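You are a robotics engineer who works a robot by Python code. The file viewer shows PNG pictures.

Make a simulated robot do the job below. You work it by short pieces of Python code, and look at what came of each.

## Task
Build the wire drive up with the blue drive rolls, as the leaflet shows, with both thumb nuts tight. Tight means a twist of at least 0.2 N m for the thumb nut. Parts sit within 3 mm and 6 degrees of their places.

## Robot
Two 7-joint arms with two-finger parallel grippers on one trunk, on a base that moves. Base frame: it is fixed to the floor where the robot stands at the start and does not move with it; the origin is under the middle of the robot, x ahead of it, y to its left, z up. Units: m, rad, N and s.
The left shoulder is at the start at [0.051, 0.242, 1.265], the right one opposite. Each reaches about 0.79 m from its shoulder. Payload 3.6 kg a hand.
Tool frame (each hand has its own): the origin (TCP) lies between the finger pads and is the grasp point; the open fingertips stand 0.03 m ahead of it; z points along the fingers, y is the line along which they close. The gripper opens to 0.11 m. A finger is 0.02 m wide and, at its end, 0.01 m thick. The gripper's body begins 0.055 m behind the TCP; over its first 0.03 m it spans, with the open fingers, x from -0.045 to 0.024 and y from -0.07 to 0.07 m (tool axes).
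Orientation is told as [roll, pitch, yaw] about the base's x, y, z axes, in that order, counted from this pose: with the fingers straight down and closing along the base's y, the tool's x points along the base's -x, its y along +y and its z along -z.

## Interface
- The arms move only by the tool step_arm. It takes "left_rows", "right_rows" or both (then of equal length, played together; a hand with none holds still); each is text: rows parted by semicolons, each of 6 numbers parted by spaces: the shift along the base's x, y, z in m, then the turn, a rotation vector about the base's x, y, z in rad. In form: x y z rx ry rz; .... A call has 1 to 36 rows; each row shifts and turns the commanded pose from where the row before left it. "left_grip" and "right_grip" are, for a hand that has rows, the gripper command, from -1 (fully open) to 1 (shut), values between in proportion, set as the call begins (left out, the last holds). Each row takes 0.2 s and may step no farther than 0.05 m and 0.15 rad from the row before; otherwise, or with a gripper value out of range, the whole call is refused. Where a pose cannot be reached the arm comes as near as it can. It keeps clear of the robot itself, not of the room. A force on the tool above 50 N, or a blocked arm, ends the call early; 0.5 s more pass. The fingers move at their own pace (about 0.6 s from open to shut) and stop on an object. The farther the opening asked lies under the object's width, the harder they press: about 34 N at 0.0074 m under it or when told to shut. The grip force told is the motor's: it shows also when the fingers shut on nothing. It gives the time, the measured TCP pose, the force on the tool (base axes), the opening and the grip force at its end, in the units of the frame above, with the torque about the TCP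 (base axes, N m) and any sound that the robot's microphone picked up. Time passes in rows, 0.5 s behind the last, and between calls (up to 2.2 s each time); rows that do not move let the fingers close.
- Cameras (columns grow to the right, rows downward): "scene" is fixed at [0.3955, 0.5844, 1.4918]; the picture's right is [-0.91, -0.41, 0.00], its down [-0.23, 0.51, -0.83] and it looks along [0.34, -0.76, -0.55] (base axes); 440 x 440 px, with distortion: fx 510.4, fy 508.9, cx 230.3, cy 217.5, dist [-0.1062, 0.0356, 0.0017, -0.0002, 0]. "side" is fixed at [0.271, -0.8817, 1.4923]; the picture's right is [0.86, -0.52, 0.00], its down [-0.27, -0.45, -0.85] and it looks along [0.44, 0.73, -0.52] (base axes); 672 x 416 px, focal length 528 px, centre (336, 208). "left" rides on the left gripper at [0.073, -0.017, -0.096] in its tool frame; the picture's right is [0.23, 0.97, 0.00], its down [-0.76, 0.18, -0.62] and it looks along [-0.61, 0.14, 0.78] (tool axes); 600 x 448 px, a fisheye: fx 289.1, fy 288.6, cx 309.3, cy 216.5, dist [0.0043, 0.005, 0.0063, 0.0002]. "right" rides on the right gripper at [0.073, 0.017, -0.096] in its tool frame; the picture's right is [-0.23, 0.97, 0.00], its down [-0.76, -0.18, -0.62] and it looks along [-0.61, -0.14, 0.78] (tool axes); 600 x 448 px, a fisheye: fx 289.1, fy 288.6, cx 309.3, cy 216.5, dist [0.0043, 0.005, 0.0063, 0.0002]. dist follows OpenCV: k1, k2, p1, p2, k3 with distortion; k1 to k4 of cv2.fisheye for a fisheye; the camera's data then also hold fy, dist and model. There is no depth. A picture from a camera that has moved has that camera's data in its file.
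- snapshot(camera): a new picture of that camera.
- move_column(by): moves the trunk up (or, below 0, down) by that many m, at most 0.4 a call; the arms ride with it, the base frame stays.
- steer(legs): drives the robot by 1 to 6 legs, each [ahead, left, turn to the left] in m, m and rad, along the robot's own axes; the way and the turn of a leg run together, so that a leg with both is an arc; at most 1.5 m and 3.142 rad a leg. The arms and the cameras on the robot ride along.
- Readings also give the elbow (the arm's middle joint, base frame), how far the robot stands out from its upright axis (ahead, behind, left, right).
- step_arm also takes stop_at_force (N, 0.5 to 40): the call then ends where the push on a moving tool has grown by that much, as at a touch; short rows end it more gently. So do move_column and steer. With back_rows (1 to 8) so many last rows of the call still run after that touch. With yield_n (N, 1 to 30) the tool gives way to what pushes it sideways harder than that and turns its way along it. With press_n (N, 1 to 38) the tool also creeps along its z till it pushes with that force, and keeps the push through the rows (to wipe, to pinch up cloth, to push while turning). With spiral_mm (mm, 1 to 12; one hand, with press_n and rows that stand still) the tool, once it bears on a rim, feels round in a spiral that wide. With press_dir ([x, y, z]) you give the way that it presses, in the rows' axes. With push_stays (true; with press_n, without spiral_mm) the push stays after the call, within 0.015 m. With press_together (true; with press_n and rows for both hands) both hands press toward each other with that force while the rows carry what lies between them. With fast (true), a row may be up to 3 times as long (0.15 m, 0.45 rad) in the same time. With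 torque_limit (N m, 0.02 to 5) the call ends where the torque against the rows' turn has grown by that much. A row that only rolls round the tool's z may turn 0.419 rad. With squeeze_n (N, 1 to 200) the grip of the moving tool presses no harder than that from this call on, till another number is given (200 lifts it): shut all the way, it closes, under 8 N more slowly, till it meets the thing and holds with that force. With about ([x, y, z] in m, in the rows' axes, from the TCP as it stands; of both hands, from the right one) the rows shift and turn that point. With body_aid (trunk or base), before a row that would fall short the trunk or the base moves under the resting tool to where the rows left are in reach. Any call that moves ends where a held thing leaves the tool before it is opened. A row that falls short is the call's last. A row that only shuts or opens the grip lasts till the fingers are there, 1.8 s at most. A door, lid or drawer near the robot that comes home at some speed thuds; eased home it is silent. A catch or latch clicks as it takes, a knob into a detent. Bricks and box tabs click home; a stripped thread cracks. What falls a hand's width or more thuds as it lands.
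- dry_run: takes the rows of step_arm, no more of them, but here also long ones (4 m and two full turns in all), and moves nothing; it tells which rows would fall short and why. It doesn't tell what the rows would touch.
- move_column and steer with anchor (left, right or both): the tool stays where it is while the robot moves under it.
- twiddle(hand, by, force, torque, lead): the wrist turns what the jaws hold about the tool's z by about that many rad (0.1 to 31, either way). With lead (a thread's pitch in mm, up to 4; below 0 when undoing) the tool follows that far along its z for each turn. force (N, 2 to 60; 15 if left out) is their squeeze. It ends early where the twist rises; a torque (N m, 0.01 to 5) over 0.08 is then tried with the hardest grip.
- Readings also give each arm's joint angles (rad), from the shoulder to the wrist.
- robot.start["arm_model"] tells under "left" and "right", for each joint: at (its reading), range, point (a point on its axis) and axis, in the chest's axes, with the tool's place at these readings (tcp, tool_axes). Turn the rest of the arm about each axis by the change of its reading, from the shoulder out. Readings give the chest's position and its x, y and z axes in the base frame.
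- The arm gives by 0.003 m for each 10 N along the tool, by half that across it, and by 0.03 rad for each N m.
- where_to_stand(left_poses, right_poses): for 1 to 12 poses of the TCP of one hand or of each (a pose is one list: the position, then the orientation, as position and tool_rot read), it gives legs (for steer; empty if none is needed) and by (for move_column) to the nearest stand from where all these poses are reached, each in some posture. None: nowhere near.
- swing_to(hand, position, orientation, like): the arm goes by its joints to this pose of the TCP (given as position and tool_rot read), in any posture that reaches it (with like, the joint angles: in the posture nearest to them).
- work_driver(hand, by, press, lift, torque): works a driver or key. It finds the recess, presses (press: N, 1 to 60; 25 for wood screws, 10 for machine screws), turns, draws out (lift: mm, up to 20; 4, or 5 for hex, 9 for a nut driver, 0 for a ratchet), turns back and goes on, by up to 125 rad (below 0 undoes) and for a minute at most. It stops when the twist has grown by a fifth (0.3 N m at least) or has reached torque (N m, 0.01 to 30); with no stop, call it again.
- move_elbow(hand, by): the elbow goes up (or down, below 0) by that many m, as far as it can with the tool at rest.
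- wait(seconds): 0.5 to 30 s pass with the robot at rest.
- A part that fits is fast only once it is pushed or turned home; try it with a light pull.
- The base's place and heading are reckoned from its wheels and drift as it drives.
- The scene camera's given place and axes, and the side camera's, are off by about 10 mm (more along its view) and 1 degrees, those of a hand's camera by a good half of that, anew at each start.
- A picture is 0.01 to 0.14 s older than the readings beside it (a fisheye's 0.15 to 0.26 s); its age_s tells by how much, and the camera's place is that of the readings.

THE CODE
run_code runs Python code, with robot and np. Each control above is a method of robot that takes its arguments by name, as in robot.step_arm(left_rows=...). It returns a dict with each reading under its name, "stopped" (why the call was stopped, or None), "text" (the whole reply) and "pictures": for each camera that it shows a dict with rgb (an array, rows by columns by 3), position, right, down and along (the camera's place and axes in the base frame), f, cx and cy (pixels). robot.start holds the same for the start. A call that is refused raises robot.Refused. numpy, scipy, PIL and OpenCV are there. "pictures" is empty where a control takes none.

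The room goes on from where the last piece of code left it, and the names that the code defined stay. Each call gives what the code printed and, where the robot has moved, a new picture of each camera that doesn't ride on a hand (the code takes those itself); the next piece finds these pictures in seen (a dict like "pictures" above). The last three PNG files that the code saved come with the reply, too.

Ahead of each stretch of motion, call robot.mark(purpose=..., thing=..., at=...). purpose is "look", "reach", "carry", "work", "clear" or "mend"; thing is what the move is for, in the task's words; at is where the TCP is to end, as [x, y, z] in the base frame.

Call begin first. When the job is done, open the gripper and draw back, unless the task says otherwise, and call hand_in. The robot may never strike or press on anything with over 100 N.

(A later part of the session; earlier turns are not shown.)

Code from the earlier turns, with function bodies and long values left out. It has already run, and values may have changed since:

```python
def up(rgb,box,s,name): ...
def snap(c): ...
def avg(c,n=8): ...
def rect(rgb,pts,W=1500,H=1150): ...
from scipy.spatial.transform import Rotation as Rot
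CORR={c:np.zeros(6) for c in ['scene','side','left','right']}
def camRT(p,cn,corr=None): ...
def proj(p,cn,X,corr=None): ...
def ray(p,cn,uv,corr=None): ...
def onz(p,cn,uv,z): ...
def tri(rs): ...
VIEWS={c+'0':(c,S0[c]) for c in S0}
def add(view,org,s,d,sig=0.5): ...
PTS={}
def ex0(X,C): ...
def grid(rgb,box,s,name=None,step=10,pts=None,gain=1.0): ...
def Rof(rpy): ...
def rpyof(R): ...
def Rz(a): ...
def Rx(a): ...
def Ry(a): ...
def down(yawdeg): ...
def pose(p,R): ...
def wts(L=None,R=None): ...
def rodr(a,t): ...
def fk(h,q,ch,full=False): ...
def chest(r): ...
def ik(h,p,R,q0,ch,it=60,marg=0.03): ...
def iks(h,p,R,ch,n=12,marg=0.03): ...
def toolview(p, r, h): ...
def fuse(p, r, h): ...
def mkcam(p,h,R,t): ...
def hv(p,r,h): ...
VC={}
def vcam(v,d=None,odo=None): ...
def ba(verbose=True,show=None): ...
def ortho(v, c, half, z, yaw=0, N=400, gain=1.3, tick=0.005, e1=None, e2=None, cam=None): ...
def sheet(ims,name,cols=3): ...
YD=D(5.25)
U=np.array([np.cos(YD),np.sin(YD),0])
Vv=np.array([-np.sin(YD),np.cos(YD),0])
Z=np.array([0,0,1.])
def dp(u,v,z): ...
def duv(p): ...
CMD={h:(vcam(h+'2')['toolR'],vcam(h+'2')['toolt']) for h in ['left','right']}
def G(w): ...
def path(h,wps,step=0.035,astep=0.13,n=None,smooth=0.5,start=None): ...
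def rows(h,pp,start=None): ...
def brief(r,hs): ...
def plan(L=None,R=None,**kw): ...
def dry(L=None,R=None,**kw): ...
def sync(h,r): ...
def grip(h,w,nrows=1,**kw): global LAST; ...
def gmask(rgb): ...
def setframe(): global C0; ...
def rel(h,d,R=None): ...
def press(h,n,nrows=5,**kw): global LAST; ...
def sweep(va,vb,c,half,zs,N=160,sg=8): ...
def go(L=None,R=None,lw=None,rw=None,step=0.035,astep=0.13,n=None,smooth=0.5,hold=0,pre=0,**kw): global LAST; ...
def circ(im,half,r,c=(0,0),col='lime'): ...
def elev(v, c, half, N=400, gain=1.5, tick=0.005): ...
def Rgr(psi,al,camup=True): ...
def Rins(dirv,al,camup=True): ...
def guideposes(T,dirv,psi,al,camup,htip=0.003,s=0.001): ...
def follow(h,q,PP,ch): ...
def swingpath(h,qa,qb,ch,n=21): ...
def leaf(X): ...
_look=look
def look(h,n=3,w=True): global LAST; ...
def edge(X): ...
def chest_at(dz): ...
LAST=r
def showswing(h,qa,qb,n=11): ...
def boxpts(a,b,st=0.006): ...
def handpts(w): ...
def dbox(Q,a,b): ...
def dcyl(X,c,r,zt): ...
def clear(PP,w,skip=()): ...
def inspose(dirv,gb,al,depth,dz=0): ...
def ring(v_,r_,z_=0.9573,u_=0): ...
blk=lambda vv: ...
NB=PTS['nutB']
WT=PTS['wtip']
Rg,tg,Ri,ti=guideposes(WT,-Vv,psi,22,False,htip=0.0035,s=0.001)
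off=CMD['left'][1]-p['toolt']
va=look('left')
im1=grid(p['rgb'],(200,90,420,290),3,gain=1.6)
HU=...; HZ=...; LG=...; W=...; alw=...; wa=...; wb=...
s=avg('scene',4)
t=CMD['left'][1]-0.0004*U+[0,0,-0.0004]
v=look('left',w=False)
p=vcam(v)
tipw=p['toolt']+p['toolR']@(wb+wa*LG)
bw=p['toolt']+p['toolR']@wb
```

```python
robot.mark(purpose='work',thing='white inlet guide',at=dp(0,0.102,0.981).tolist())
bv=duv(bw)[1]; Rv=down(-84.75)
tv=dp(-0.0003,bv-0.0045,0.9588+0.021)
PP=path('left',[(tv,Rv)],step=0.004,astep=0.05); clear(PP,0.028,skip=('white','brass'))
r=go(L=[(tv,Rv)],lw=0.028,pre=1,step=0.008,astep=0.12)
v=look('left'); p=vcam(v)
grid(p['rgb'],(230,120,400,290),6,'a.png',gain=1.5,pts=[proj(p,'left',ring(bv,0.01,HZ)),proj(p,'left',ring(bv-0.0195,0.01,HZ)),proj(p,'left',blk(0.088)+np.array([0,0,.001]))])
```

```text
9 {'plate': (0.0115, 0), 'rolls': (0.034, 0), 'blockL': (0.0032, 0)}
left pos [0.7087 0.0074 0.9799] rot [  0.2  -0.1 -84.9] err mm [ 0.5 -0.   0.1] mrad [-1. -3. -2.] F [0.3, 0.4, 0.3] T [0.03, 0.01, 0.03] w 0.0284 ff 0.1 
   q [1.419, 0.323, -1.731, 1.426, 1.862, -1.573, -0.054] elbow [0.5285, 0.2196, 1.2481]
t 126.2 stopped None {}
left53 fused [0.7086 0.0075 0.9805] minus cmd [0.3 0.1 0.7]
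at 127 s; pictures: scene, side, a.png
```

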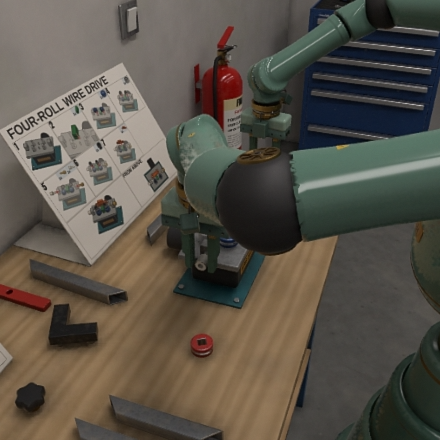

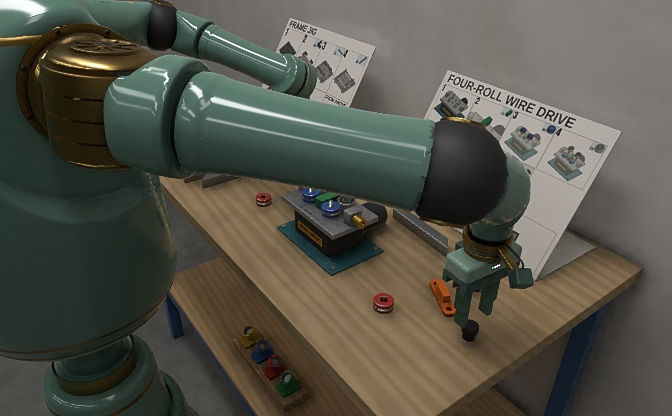

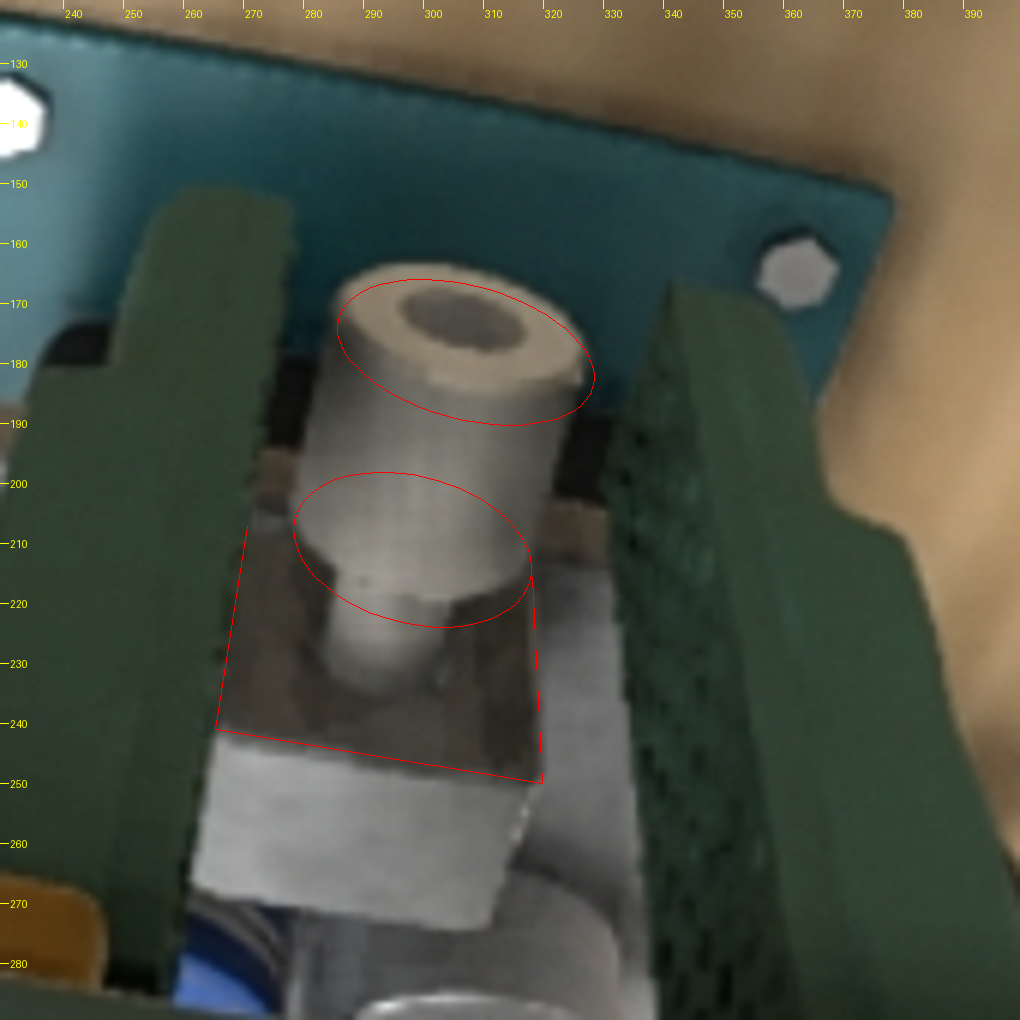

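```python
r=grip('left',0.010)
piv=dp(0,0.081,HZ); Rr=Rot.from_rotvec(0.062*U).as_matrix()
t=piv+Rr@(CMD['left'][1]-piv); Rl=Rr@CMD['left'][0]
r=go(L=[(t-0.002*Vv,Rl),(t-0.021*Vv,None)],step=0.004,astep=0.04,smooth=0,stop_at_force=14)
v=look('left'); p=vcam(v); print(duv(p['toolt']),duv(t),LAST['left_mean force'])
grid(p['rgb'],(230,120,400,290),6,'a.png',gain=1.7,pts=[proj(p,'left',ring(0.1075,0.01,HZ)),proj(p,'left',ring(0.088,0.01,HZ)),proj(p,'left',blk(0.088)+np.array([0,0,.001])),proj(p,'left',dp(0,0.0525,HZ))])
```

```text
left pos [0.7091 0.0076 0.9797] rot [  0.2  -0.1 -84.9] err mm [ 0.9  0.2 -0.1] mrad [-1. -3. -2.] F [0.4, 0.9, 3.3] T [-0.05, -0.01, 0.02] w 0.0187 ff 28.0 
   q [1.417, 0.323, -1.73, 1.422, 1.862, -1.573, -0.056] elbow [0.5285, 0.2196, 1.2481]
t 127.7 stopped None {'left_mean force': [-0.14, 0.49, 0.87], 'right_mean force': [0.31, 0.09, 0.23]}
left pos [ 0.7103 -0.0056  0.9823] rot [ -0.1   4.  -84.6] err mm [0.  9.2 0.5] mrad [7. 3. 2.] F [-1.2, 4.3, 2.7] T [0.09, 0.01, 0.04] w 0.0185 ff 27.6 
   q [1.438, 0.244, -1.763, 1.377, 1.888, -1.637, 0.012] elbow [0.5331, 0.1967, 1.2508]
t 129.9 stopped stopped in row 8 (left hand): the force on the tool changed by as much as was asked; the commanded pose now lies on the row's line, as far along as the tool got {'stopped in row 8 (left hand)': "the force on the tool changed by as much as was asked; the commanded pose now lies on the row's line, as far along as the tool got"}
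left54 fused [ 0.7098 -0.0064  0.9824] minus cmd [-0.1 -0.  -0. ]
[-0.00001169  0.10079877  0.98243981] [-0.0003      0.11332715  0.98184728] [-1.24, 5.39, 2.35]
at 130 s; pictures: scene, side, a.png
```

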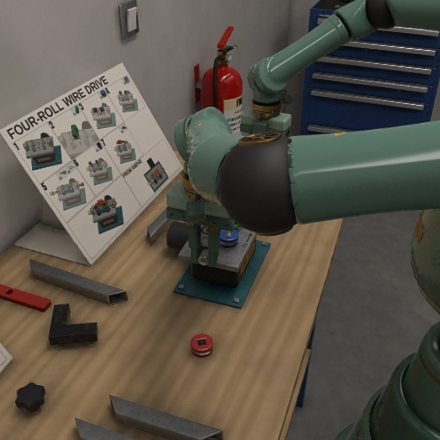

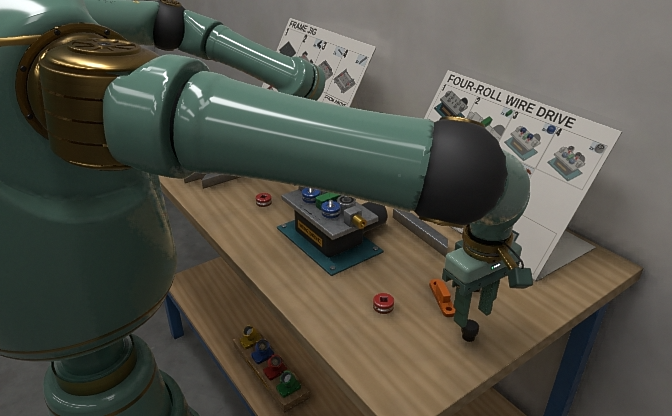

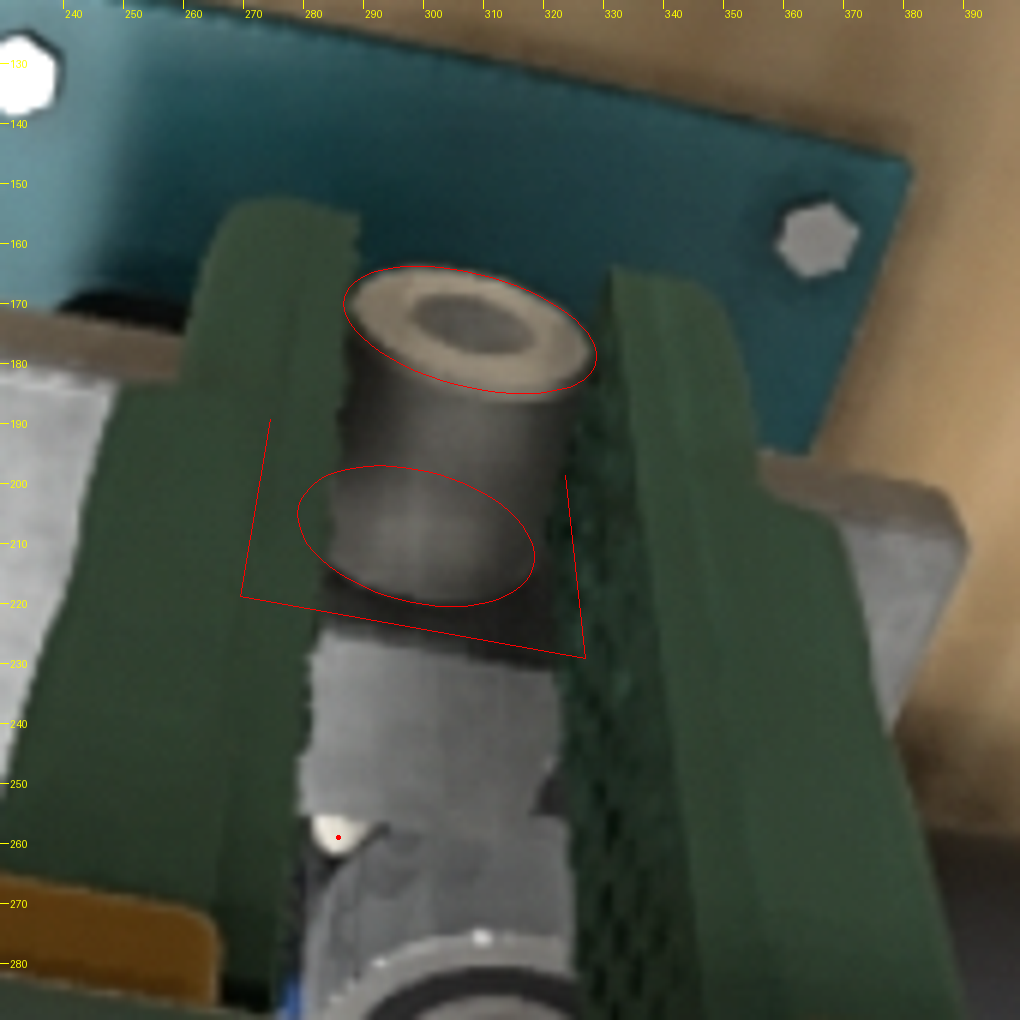

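```python
robot.mark(purpose='clear',thing='white inlet guide',at=[0.665,0.17,1.03])
r=grip('left',0.05)
W=[(CMD['left'][1]+0.004*Vv+[0,0,0.05],None),((0.665,0.17,1.03),Rgr(-80,50,False))]
dry(L=W)
r=go(L=W,lw=0.11,smooth=0.5)
vP=look('left'); p=vcam(vP)
grid(p['rgb'],(200,100,420,260),6,'a.png',gain=1.5,pts=[proj(p,'left',PTS[k]) for k in ['sNL','sFL','dL','dR','bL','bR']])
```

```text
left pos [ 0.7101 -0.0053  0.9823] rot [ -0.2   4.1 -84.7] err mm [ 0.2  1.1 -0.2] mrad [ 1.  3. -0.] F [0.1, 0.3, -0.6] T [0.02, 0.03, 0.02] w 0.0506 ff 0.0 
   q [1.438, 0.248, -1.763, 1.379, 1.89, -1.637, 0.012] elbow [0.5353, 0.198, 1.2519]
t 132.0 stopped None {'left_mean force': [-0.34, 0.17, 0.33], 'right_mean force': [-0.15, 0.14, -0.11]}
9 rows: every row is in reach
left pos [0.6647 0.171  1.0287] rot [  0.5 -40.5 -80.2] err mm [-0.3  1.  -1.3] mrad [-8. -8.  1.] F [0.6, 0.0, -0.4] T [-0.01, 0.0, 0.01] w 0.11 ff 0.1 
   q [1.122, 1.007, -1.307, 1.576, 2.332, -1.278, -0.888] elbow [0.3693, 0.3697, 1.2294]
t 134.3 stopped None {}
left55 fused [0.6646 0.171  1.0292] minus cmd [-0.4  1.  -0.8]
at 135 s; pictures: scene, side, a.png
```

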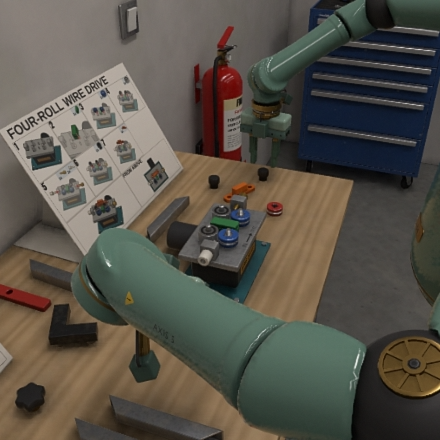

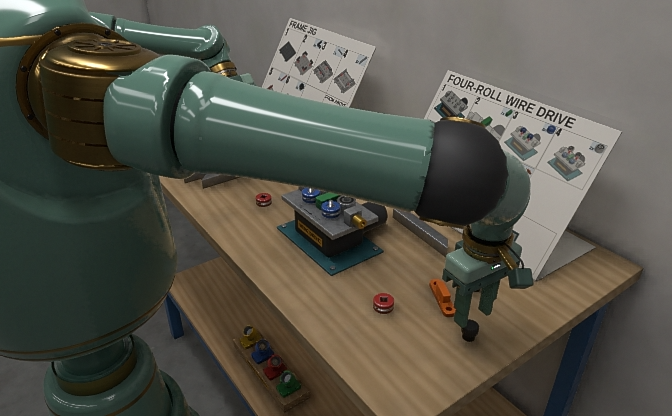

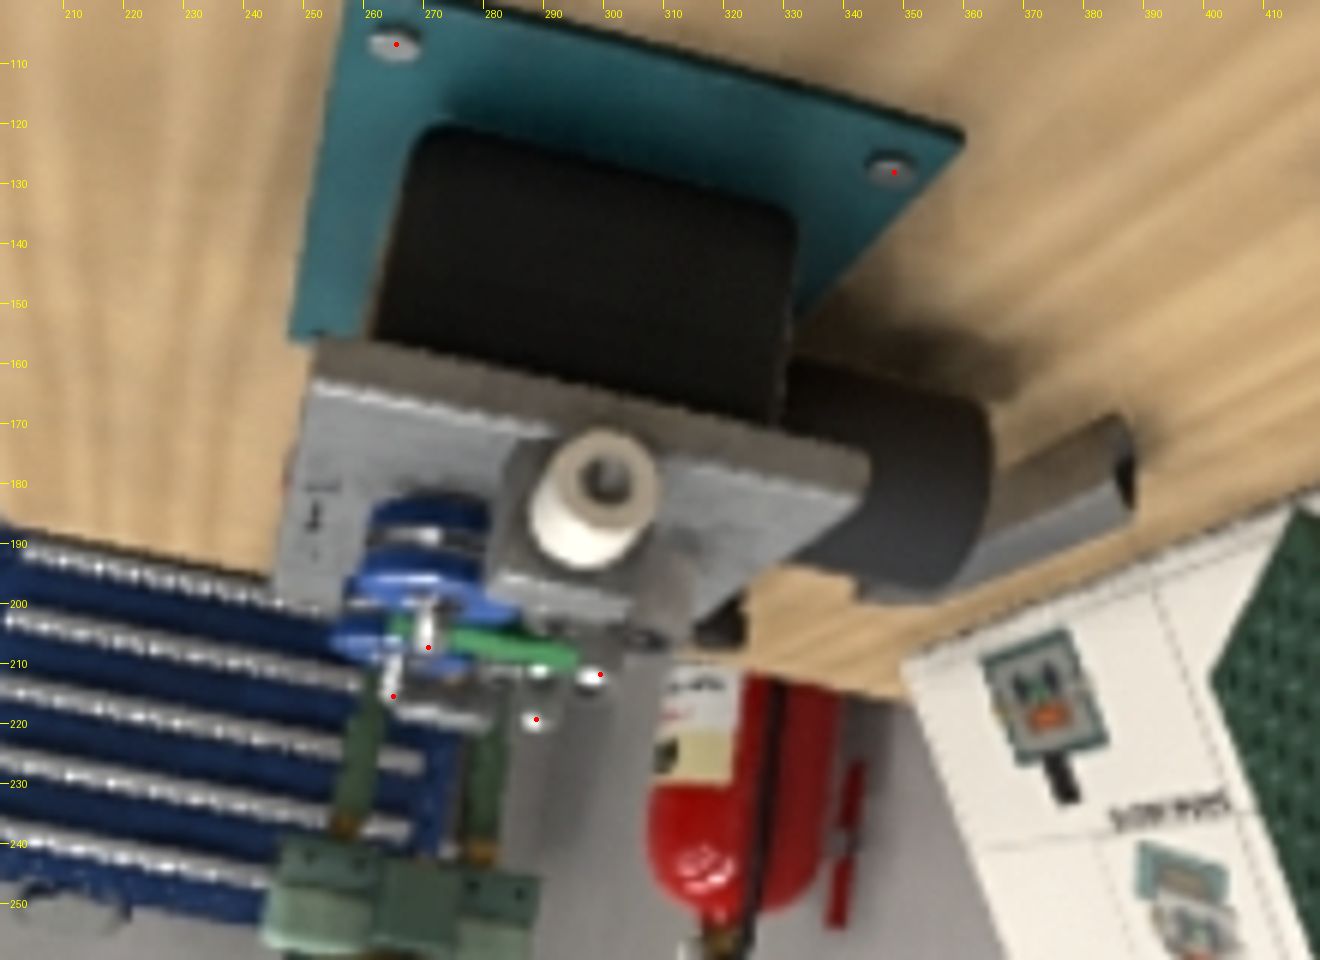

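```python
vN=_look('right'); p=vcam(vN)
NT=0.8862
c=NB[:2]+[0.001,0.001]
sheet([circ(circ(ortho(vN,c,.02,NT,0,N=600,gain=2,tick=0.002),.02,.0125),.02,.0135),circ(ortho(vN,c,.02,0.860,0,N=600,gain=2,tick=0.002),.02,.010)],'a.png',2)
print(c,p['toolt'],CMD['right'][1])
```

```text
right56 fused [ 0.7788 -0.4581  0.9331] minus cmd [0.8 0.2 1.1]
[ 0.77897159 -0.45729882] [ 0.77876442 -0.45809654  0.93305847] [ 0.77797159 -0.45829882  0.932     ]
at 135 s; pictures: a.png
```

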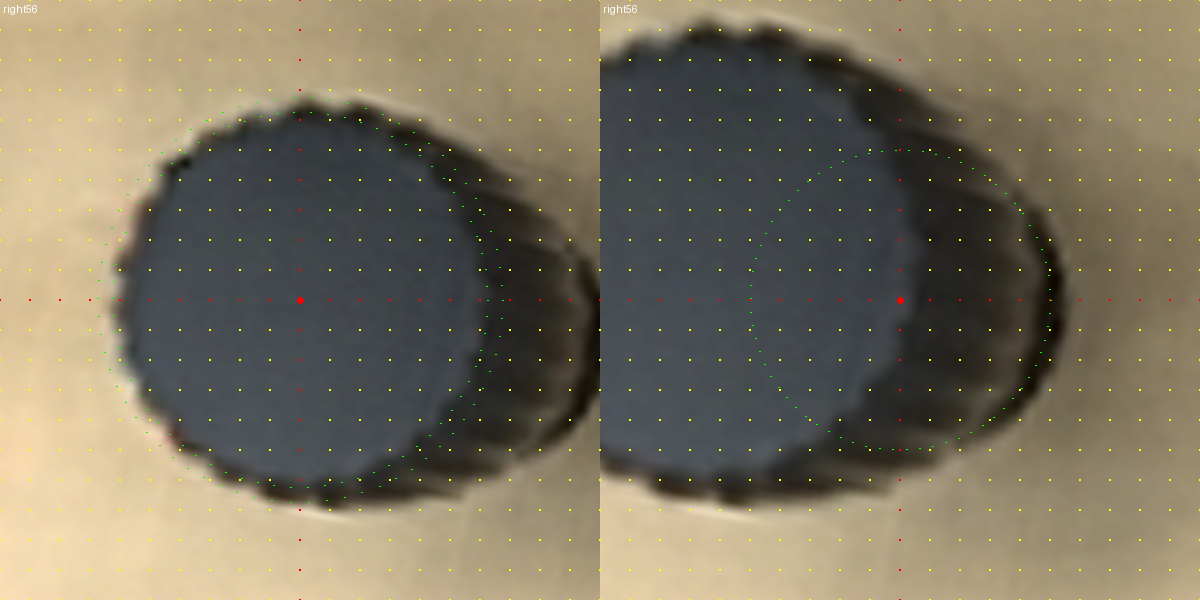

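```python
robot.mark(purpose='reach',thing='thumb nut 1',at=[0.779,-0.4578,0.904])
t=CMD['right'][1]+[0.0003,0.0003,0]
r=go(R=[((t[0],t[1],0.903),None)],step=0.015)
r=grip('right',0.018); zgN=r['right_position'][2]
vg=look('right'); pg=vcam(vg); zgN=(zgN+pg['toolt'][2])/2; print(zgN)
im1=circ(circ(ortho(vg,pg['toolt'],.02,NT,0,N=600,gain=2,tick=0.002),.02,.0125),.02,.0135); im2=circ(ortho(vg,pg['toolt'],.02,0.860,0,N=600,gain=2,tick=0.002),.02,.010)
sheet([im1,im2],'b.png',2)
t=dp(-0.0186,0.0341,0)
W=[((0.777,-0.45,0.965),down(100)),((0.74,-0.27,1.05),down(165)),((t[0],t[1],1.05),down(225)),((t[0],t[1],1.029),None)]
dry(R=W,step=0.04,astep=0.145)
PP=path('right',W,step=0.04,astep=0.145); qs,em=follow('right',LAST['right_joint angles'],PP,chest(LAST)); print(qs[-1].round(2),em)
```

```text
right pos [ 0.7791 -0.4571  0.9043] rot [-0.2  0.1 90.5] err mm [0.8 0.9 1.3] mrad [-1. -3.  8.] F [-0.9, -0.6, -0.2] T [0.03, -0.04, 0.02] w 0.0419 ff 0.1 
   q [1.417, 0.925, -1.997, 1.354, 1.871, -1.127, -0.634] elbow [0.5681, -0.5735, 1.2579]
t 135.9 stopped None {}
right pos [ 0.7787 -0.4573  0.9038] rot [-0.2  0.1 90.5] err mm [0.4 0.7 0.8] mrad [-1. -3.  8.] F [-0.7, -0.2, -0.2] T [0.01, 0.0, -0.03] w 0.026 ff 29.1 
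   q [1.415, 0.927, -1.997, 1.356, 1.869, -1.127, -0.635] elbow [0.5681, -0.5735, 1.2579]
t 136.4 stopped None {'left_mean force': [0.34, 0.08, -0.1], 'right_mean force': [0.42, 0.2, 0.27]}
right57 fused [ 0.779  -0.4578  0.9039] minus cmd [0.7 0.2 0.9]
0.9038546566940935
19 rows: every row is in reach
[ 1.53  0.18 -1.74  1.46  1.98 -1.64 -1.96] 1.8719892912766836e-05
at 137 s; pictures: scene, side, b.png
```

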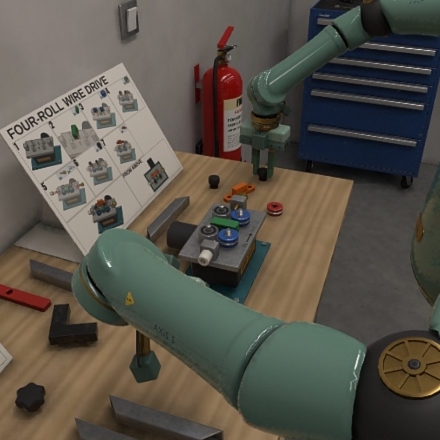

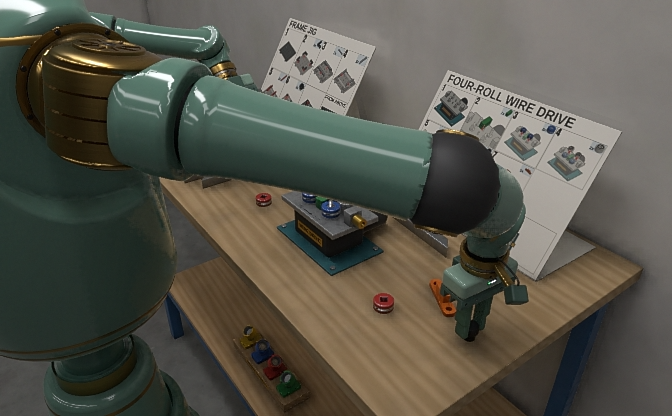

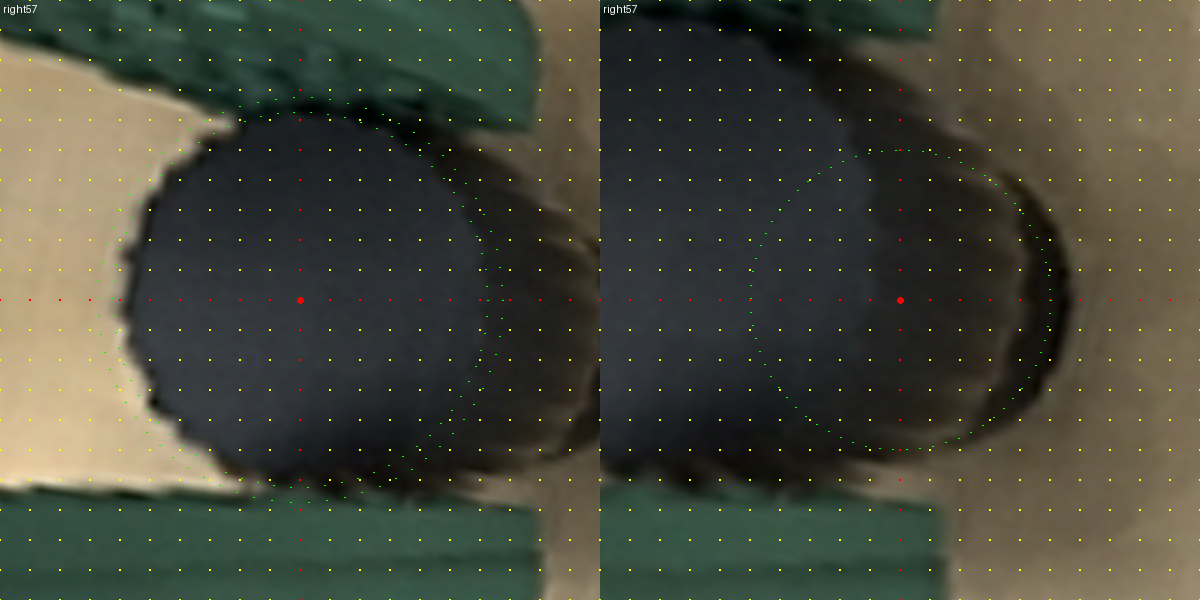

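```python
robot.mark(purpose='carry',thing='thumb nut 1',at=[float(t[0]),float(t[1]),1.02])
r=go(R=W,step=0.04,astep=0.145,smooth=0.4)
v=look('right'); p=vcam(v); print(duv(p['toolt']))
grid(p['rgb'],(130,0,500,290),4,'a.png',gain=1.4,pts=[proj(p,'right',PTS[k]) for k in ['dL','dR','bL','bR','pNL','pNR','kL1','kL2','kL3','kL4']])
vl=_look('left'); pl=vcam(vl)
grid(pl['rgb'],(230,170,330,260),10,'b.png',gain=1.6,pts=[proj(pl,'left',[PTS['dL'],PTS['dL']+[0,0,0.04]])])
```

```text
right pos [ 0.698  -0.0722  1.03  ] rot [  -0.5    0.1 -134.4] err mm [0.6 2.3 1. ] mrad [ 7.  6. 10.] F [0.3, 0.3, -0.6] T [0.02, 0.0, -0.01] w 0.026 ff 29.0 
   q [1.524, 0.178, -1.737, 1.452, 1.984, -1.637, -1.979] elbow [0.6387, -0.3493, 1.279]
t 141.2 stopped None {}
right58 fused [ 0.6972 -0.0732  1.0288] minus cmd [-0.2  1.2 -0.2]
[-0.018684    0.035354    1.02876059]
left59 fused [0.6635 0.1701 1.0287] minus cmd [-1.5  0.1 -1.3]
at 142 s; pictures: scene, side, a.png, b.png
```

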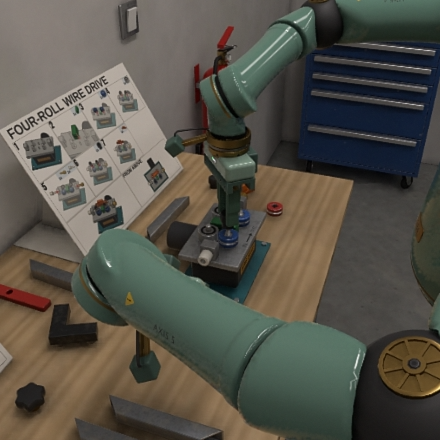

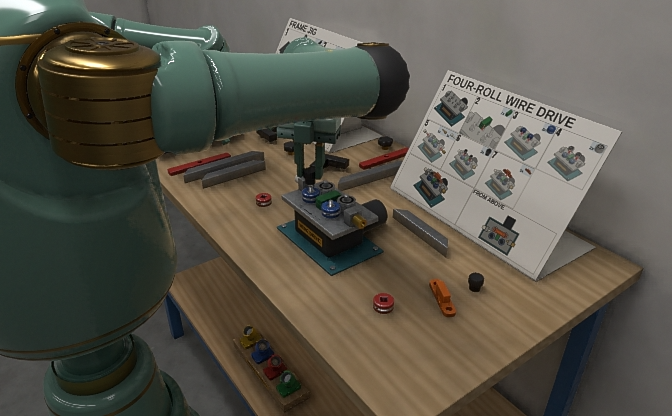

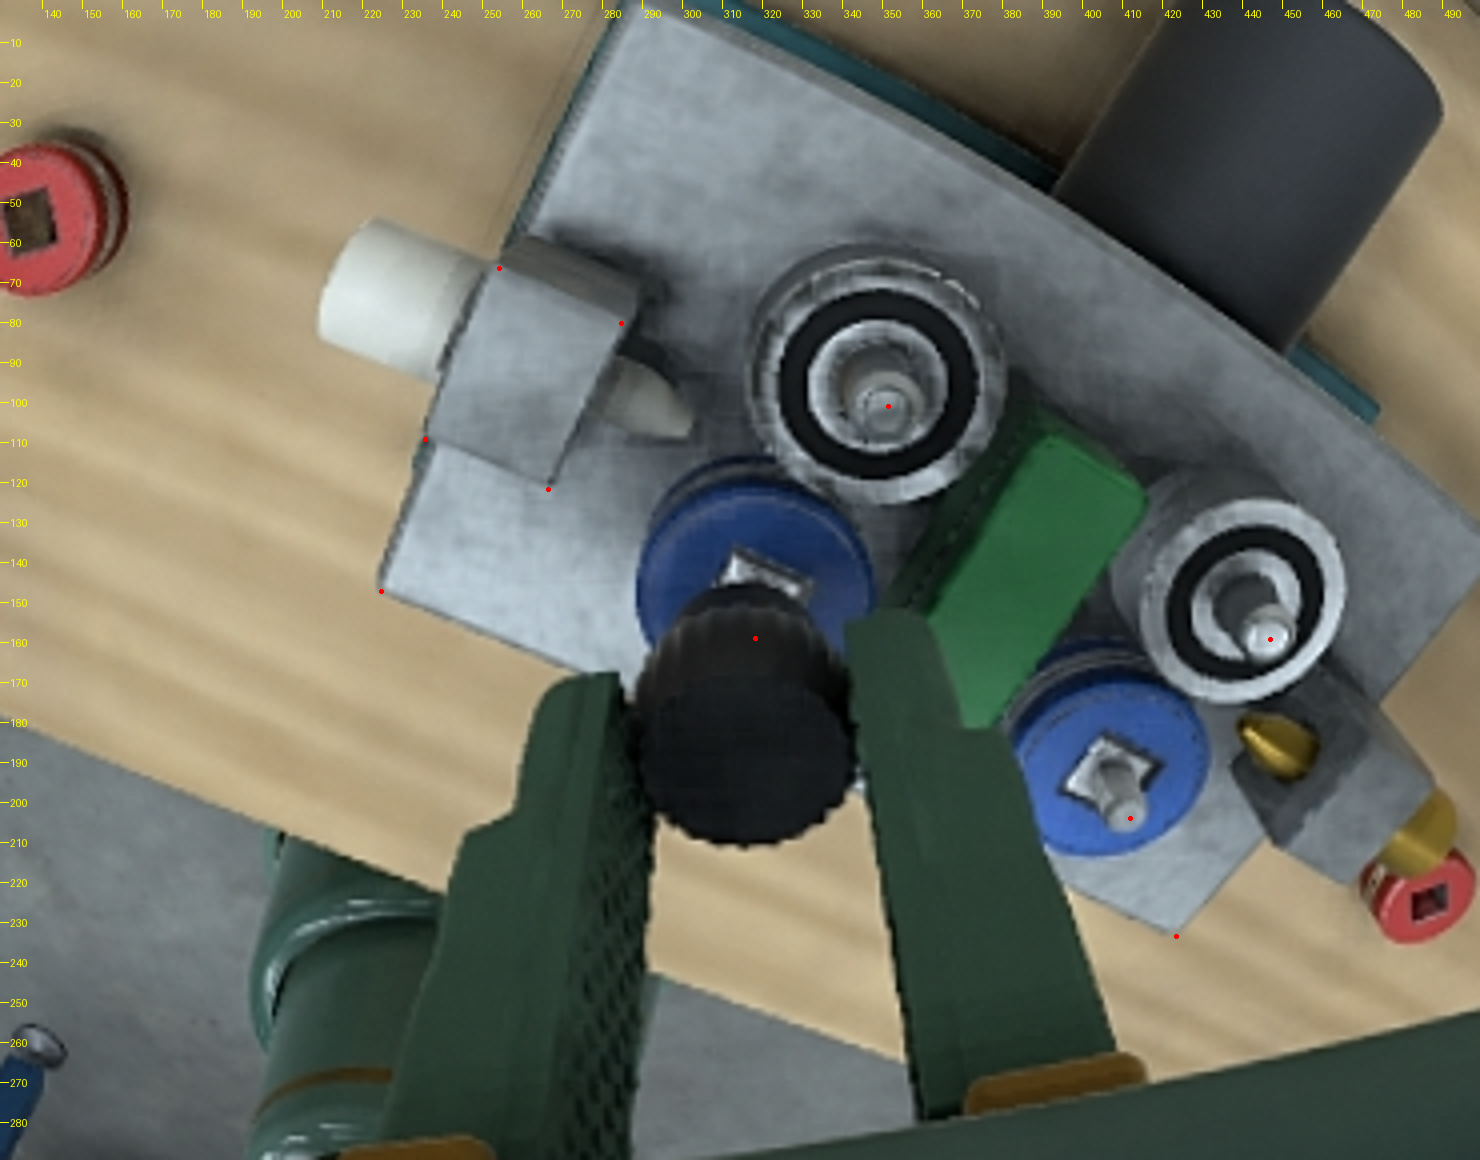

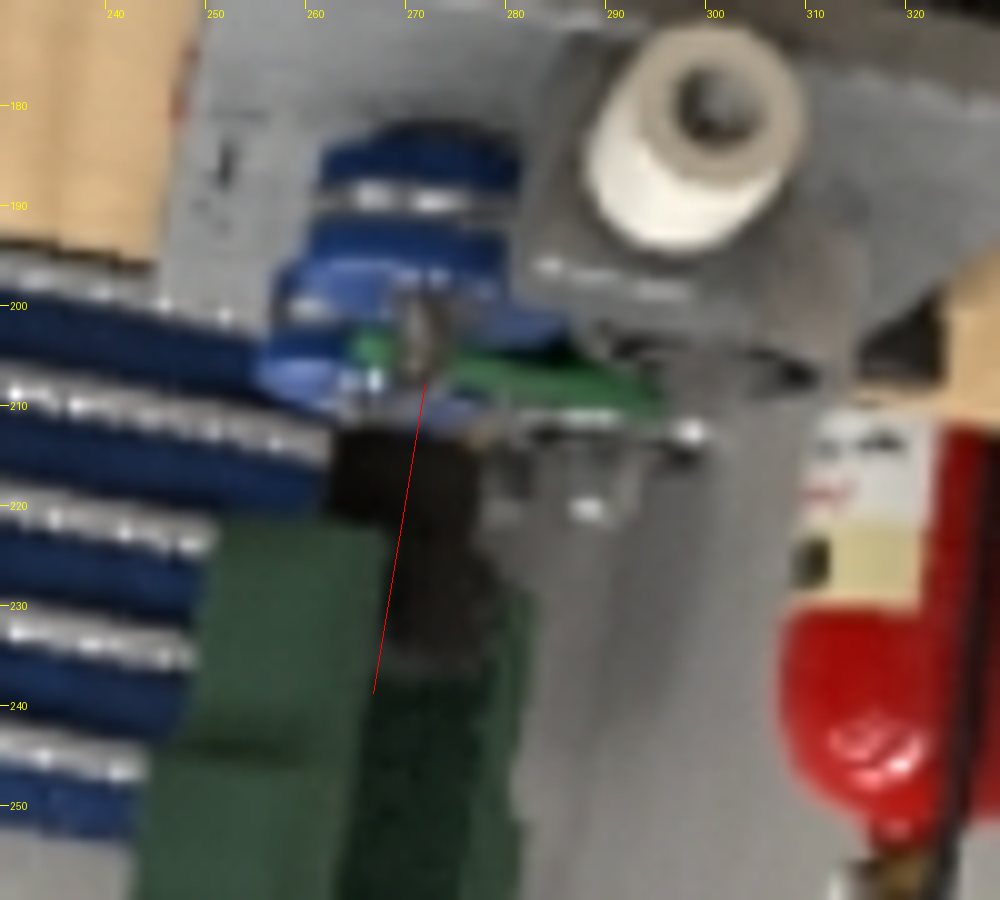

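```python
add('right58',(130,0),4,dict(bL=(885,410),bR=(1268,641),dR=(1127,816),pNL=(378,592),pNR=(1173,934),kL1=(426,438),kL2=(549,484),kL3=(622,321),kL4=(497,266),redL=(29,222),redR=(1429,902)))
ba(verbose=False); setframe(); print(VC['right58'],CORR['right'])
p=vcam('right58'); print(duv(p['toolt']),np.rad2deg(rpyof(p['toolR'])))
tg=dp(-0.0186,0.0341,0); zb=p['toolt'][2]-(zgN-0.8597)
sheet([circ(ortho('right58',tg,.02,zb,YD,N=600,gain=2,tick=.002),.02,.0105),circ(circ(ortho('right58',tg,.02,zb+0.0265,YD,N=600,gain=3,tick=.002),.02,.0135),.02,.0125),circ(ortho('right58',tg,.025,0.9663,YD,N=600,gain=1.5),.025,.018)],'a.png',2)
```

```text
C0 [ 0.7189 -0.1067  0.    ] [array([-0.0187,  0.034 ,  0.9774]), array([-0.0185, -0.034 ,  0.9773]), array([0.0188, 0.0342, 0.9764]), array([ 0.0183, -0.0341,  0.9765]), array([-0.0162, -0.0001,  0.956 ]), array([0.0156, 0.    , 0.956 ])]
[ 0.00014461 -0.00012209  0.00036244 -0.00087867 -0.00008243  0.00067461] [-0.00150991  0.0000267   0.00232231  0.00311241 -0.012342    0.00319497]
[-0.01845223  0.03517806  1.02912303] [  -0.34831083    0.04181934 -134.48356037]
at 142 s; pictures: a.png
```

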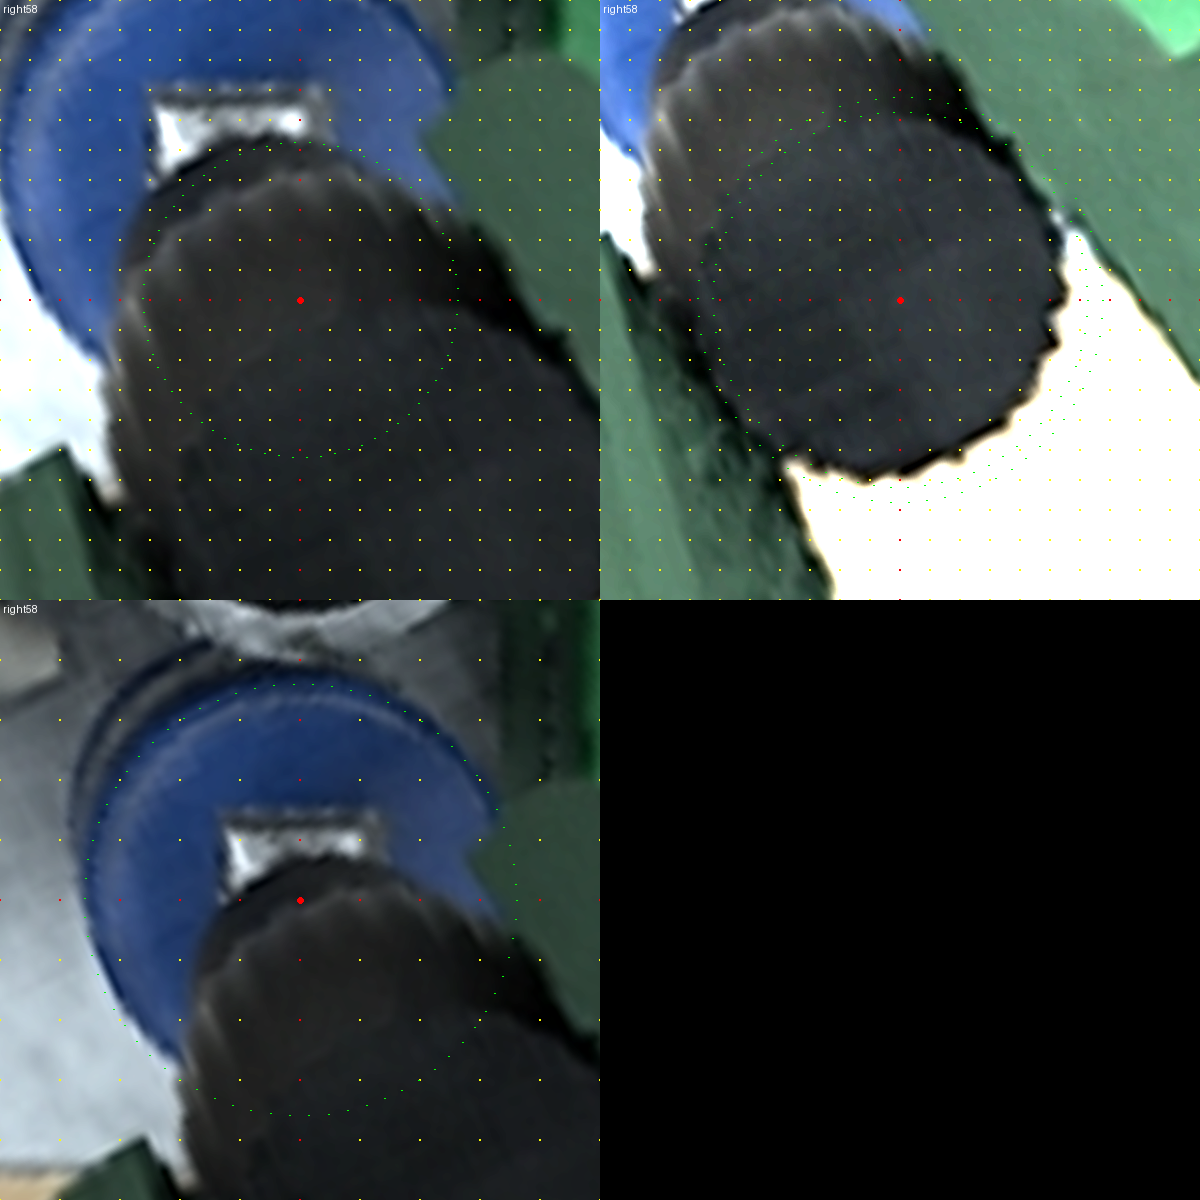

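```python
t=CMD['right'][1]-0.0005*U-0.0013*Vv
r=go(R=[((t[0],t[1],1.025),None),((t[0],t[1],1.008),None)],step=0.003,smooth=0,stop_at_force=4)
print(r['text'])
vl=look('left'); pl=vcam(vl); print(LAST['right_mean force'])
print('nut bottom z',LAST['right_position'][2]-(zgN-0.8597))
grid(pl['rgb'],(230,170,330,260),10,'b.png',gain=1.6,pts=[proj(pl,'left',[PTS['dL'],PTS['dL']+[0,0,0.04]])])
```

```text
right pos [ 0.6972 -0.0741  1.015 ] rot [  -0.4   -0.1 -134.5] err mm [0.2 1.7 7. ] mrad [4. 6. 9.] F [-0.5, 0.0, -0.6] T [-0.05, 0.0, 0.0] w 0.026 ff 28.8 
   q [1.494, 0.178, -1.745, 1.442, 1.951, -1.62, -1.988] elbow [0.6389, -0.3521, 1.2681]
t 143.7 stopped stopped in row 8 (right hand): the force on the tool changed by as much as was asked; the commanded pose now lies on the row's line, as far along as the tool got {'stopped in row 8 (right hand)': "the force on the tool changed by as much as was asked; the commanded pose now lies on the row's line, as far along as the tool got"}
time: 143.7
left_position: [0.664, 0.1708, 1.0284]
left_tool_rot: [0.006, -0.708, -1.401]
left_contact_force: [0.7, 0.4, -0.4]
left_wrist_torque: [0.03, -0.01, 0.0]
left_grip_width: 0.11
left_finger_force: 0.0
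left_joint angles: [1.121, 1.005, -1.307, 1.576, 2.328, -1.276, -0.888]
left_elbow: [0.3703, 0.3713, 1.2294]
right_position: [0.6972, -0.0741, 1.015]
right_tool_rot: [-0.007, -0.001, -2.347]
right_contact_force: [-0.5, 0.0, -0.6]
right_wrist_torque: [-0.05, 0.0, 0.0]
right_grip_width: 0.026
right_finger_force: 28.8
right_joint angles: [1.494, 0.178, -1.745, 1.442, 1.951, -1.62, -1.988]
right_elbow: [0.6389, -0.3521, 1.2681]
right joints allow a turn about the tool's z of: [5.411, -1.047]
trunk travel left (down, up): [-0.43, 0.333]
robot x, y, heading: [0.2458, -0.1521, 0.176]
stands out: [0.551, 0.301, 0.56, 0.334]
chest position: [0.2678, -0.1453, 1.3174]
chest axes: [[0.9827, 0.1761, -0.0566], [-0.1764, 0.9843, -0.0001], [0.0557, 0.0101, 0.9984]]
stopped in row 8 (right hand): the force on the tool changed by as much as was asked; the commanded pose now lies on the row's line, as far along as the tool got
left60 fused [0.6635 0.17   1.0288] minus cmd [-1.5  0.  -1.2]
[-1.27, -0.58, -1.79]
nut bottom z 0.9708453433059064
at 144 s; pictures: scene, side, b.png
```

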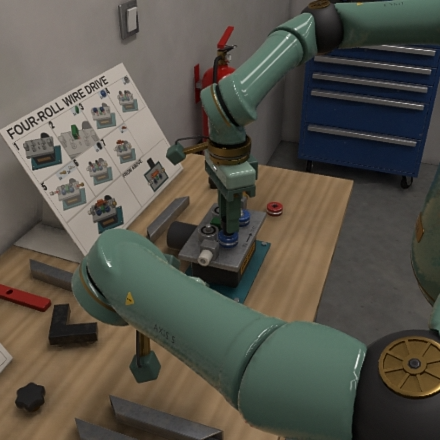

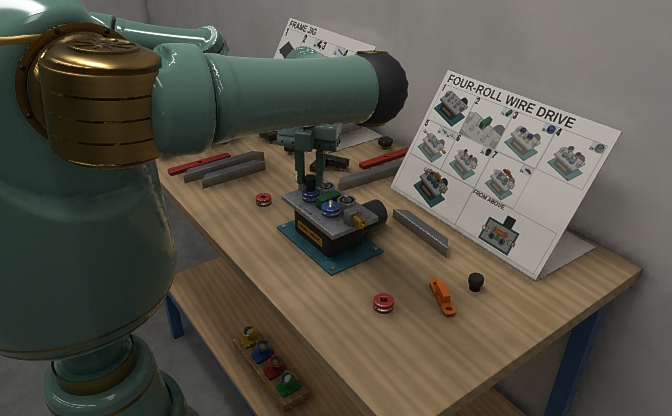

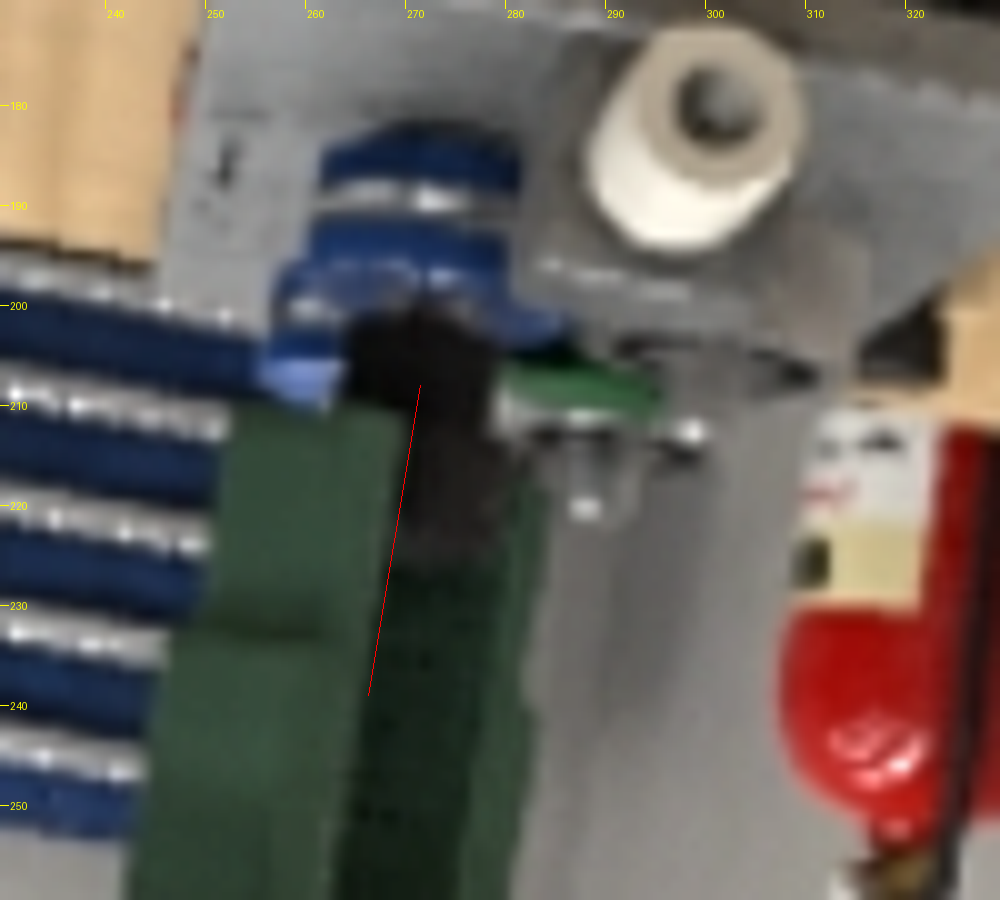

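```python
robot.mark(purpose='work',thing='thumb nut 1',at=dp(-0.0186,0.0341,1.0105).tolist())
z0=LAST['right_position'][2]
r=robot.step_arm(right_rows='; '.join(['0 0 0 0 0 -0.38']*13),press_n=4,torque_limit=0.15); LAST=r
sync('right',r); brief(r,['right']); print(z0-r['right_position'][2]); print(r['text'].split('\n')[-3:])
```

```text
right pos [ 0.6984 -0.0748  1.0132] rot [ -0.2  -0.1 -57.9] err mm [0.4 0.  0. ] mrad [ 1. -0.  0.] F [0.3, -0.7, 4.1] T [-0.07, 0.05, 0.02] w 0.026 ff 28.5 
   q [1.918, -0.063, -2.386, 1.433, 2.37, -0.993, 2.613] elbow [0.6219, -0.2872, 1.3829]
t 147.3 stopped None {}
0.0017999999999998018
['stands out: [0.536, 0.301, 0.56, 0.304]', 'chest position: [0.2679, -0.1456, 1.3174]', 'chest axes: [[0.9828, 0.176, -0.0567], [-0.1762, 0.9843, 0.0001], [0.0558, 0.0099, 0.9984]]']
at 147 s; pictures: scene, side
```

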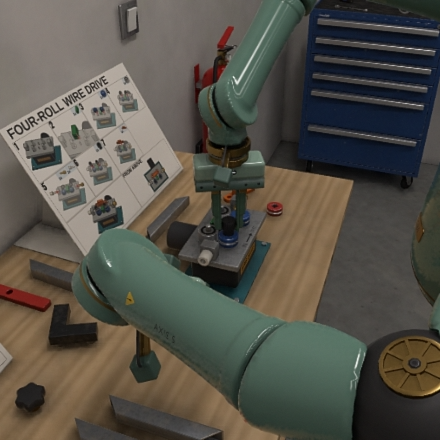

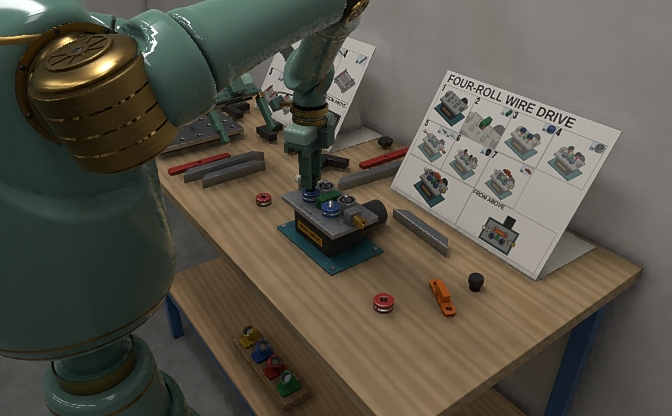

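```python
r=robot.twiddle(hand='right',by=28,lead=1.25,torque=0.32); LAST=r
print(r['text'])
sync('right',r)
vl=look('left'); pl=vcam(vl); v=_look('right')
grid(pl['rgb'],(230,170,330,260),8,'b.png',gain=1.6,pts=[proj(pl,'left',[PTS['dL'],PTS['dL']+[0,0,0.04]])])
grid(VIEWS[v][1]['rgb'],(200,80,430,280),4,'a.png',gain=1.6)
```

```text
time: 223.1
left_position: [0.6642, 0.1709, 1.0284]
left_tool_rot: [0.005, -0.707, -1.4]
left_contact_force: [0.1, 0.5, 0.2]
left_mean force: [0.03, 0.02, -0.09]
left_wrist_torque: [-0.04, 0.02, -0.04]
left_grip_width: 0.11
left_finger_force: 0.0
left_joint angles: [1.121, 1.005, -1.309, 1.576, 2.328, -1.276, -0.888]
left_elbow: [0.3673, 0.3709, 1.2299]
right_position: [0.6984, -0.0731, 1.0121]
right_tool_rot: [0.0, 0.011, 0.816]
right_contact_force: [0.8, -1.1, -0.6]
right_mean force: [-0.2, 0.12, 0.1]
right_wrist_torque: [-0.03, -0.01, -0.01]
right_grip_width: 0.041
right_finger_force: 0.2
right_joint angles: [1.485, 0.168, -1.745, 1.424, 1.951, -1.628, 1.129]
right_elbow: [0.6384, -0.3499, 1.2658]
trunk travel left (down, up): [-0.43, 0.333]
robot x, y, heading: [0.2458, -0.1521, 0.176]
stands out: [0.536, 0.301, 0.56, 0.33]
chest position: [0.268, -0.1452, 1.3175]
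chest axes: [[0.9827, 0.1761, -0.0567], [-0.1764, 0.9843, -0.0001], [0.0558, 0.0102, 0.9984]]
fingers rolled: 18.064
strokes: 8
left61 fused [0.6634 0.17   1.0288] minus cmd [-1.6  0.  -1.2]
right62 fused [ 0.6977 -0.0736  1.0112] minus cmd [-0.1  0.1  0. ]
at 224 s; pictures: scene, side, b.png, a.png
```

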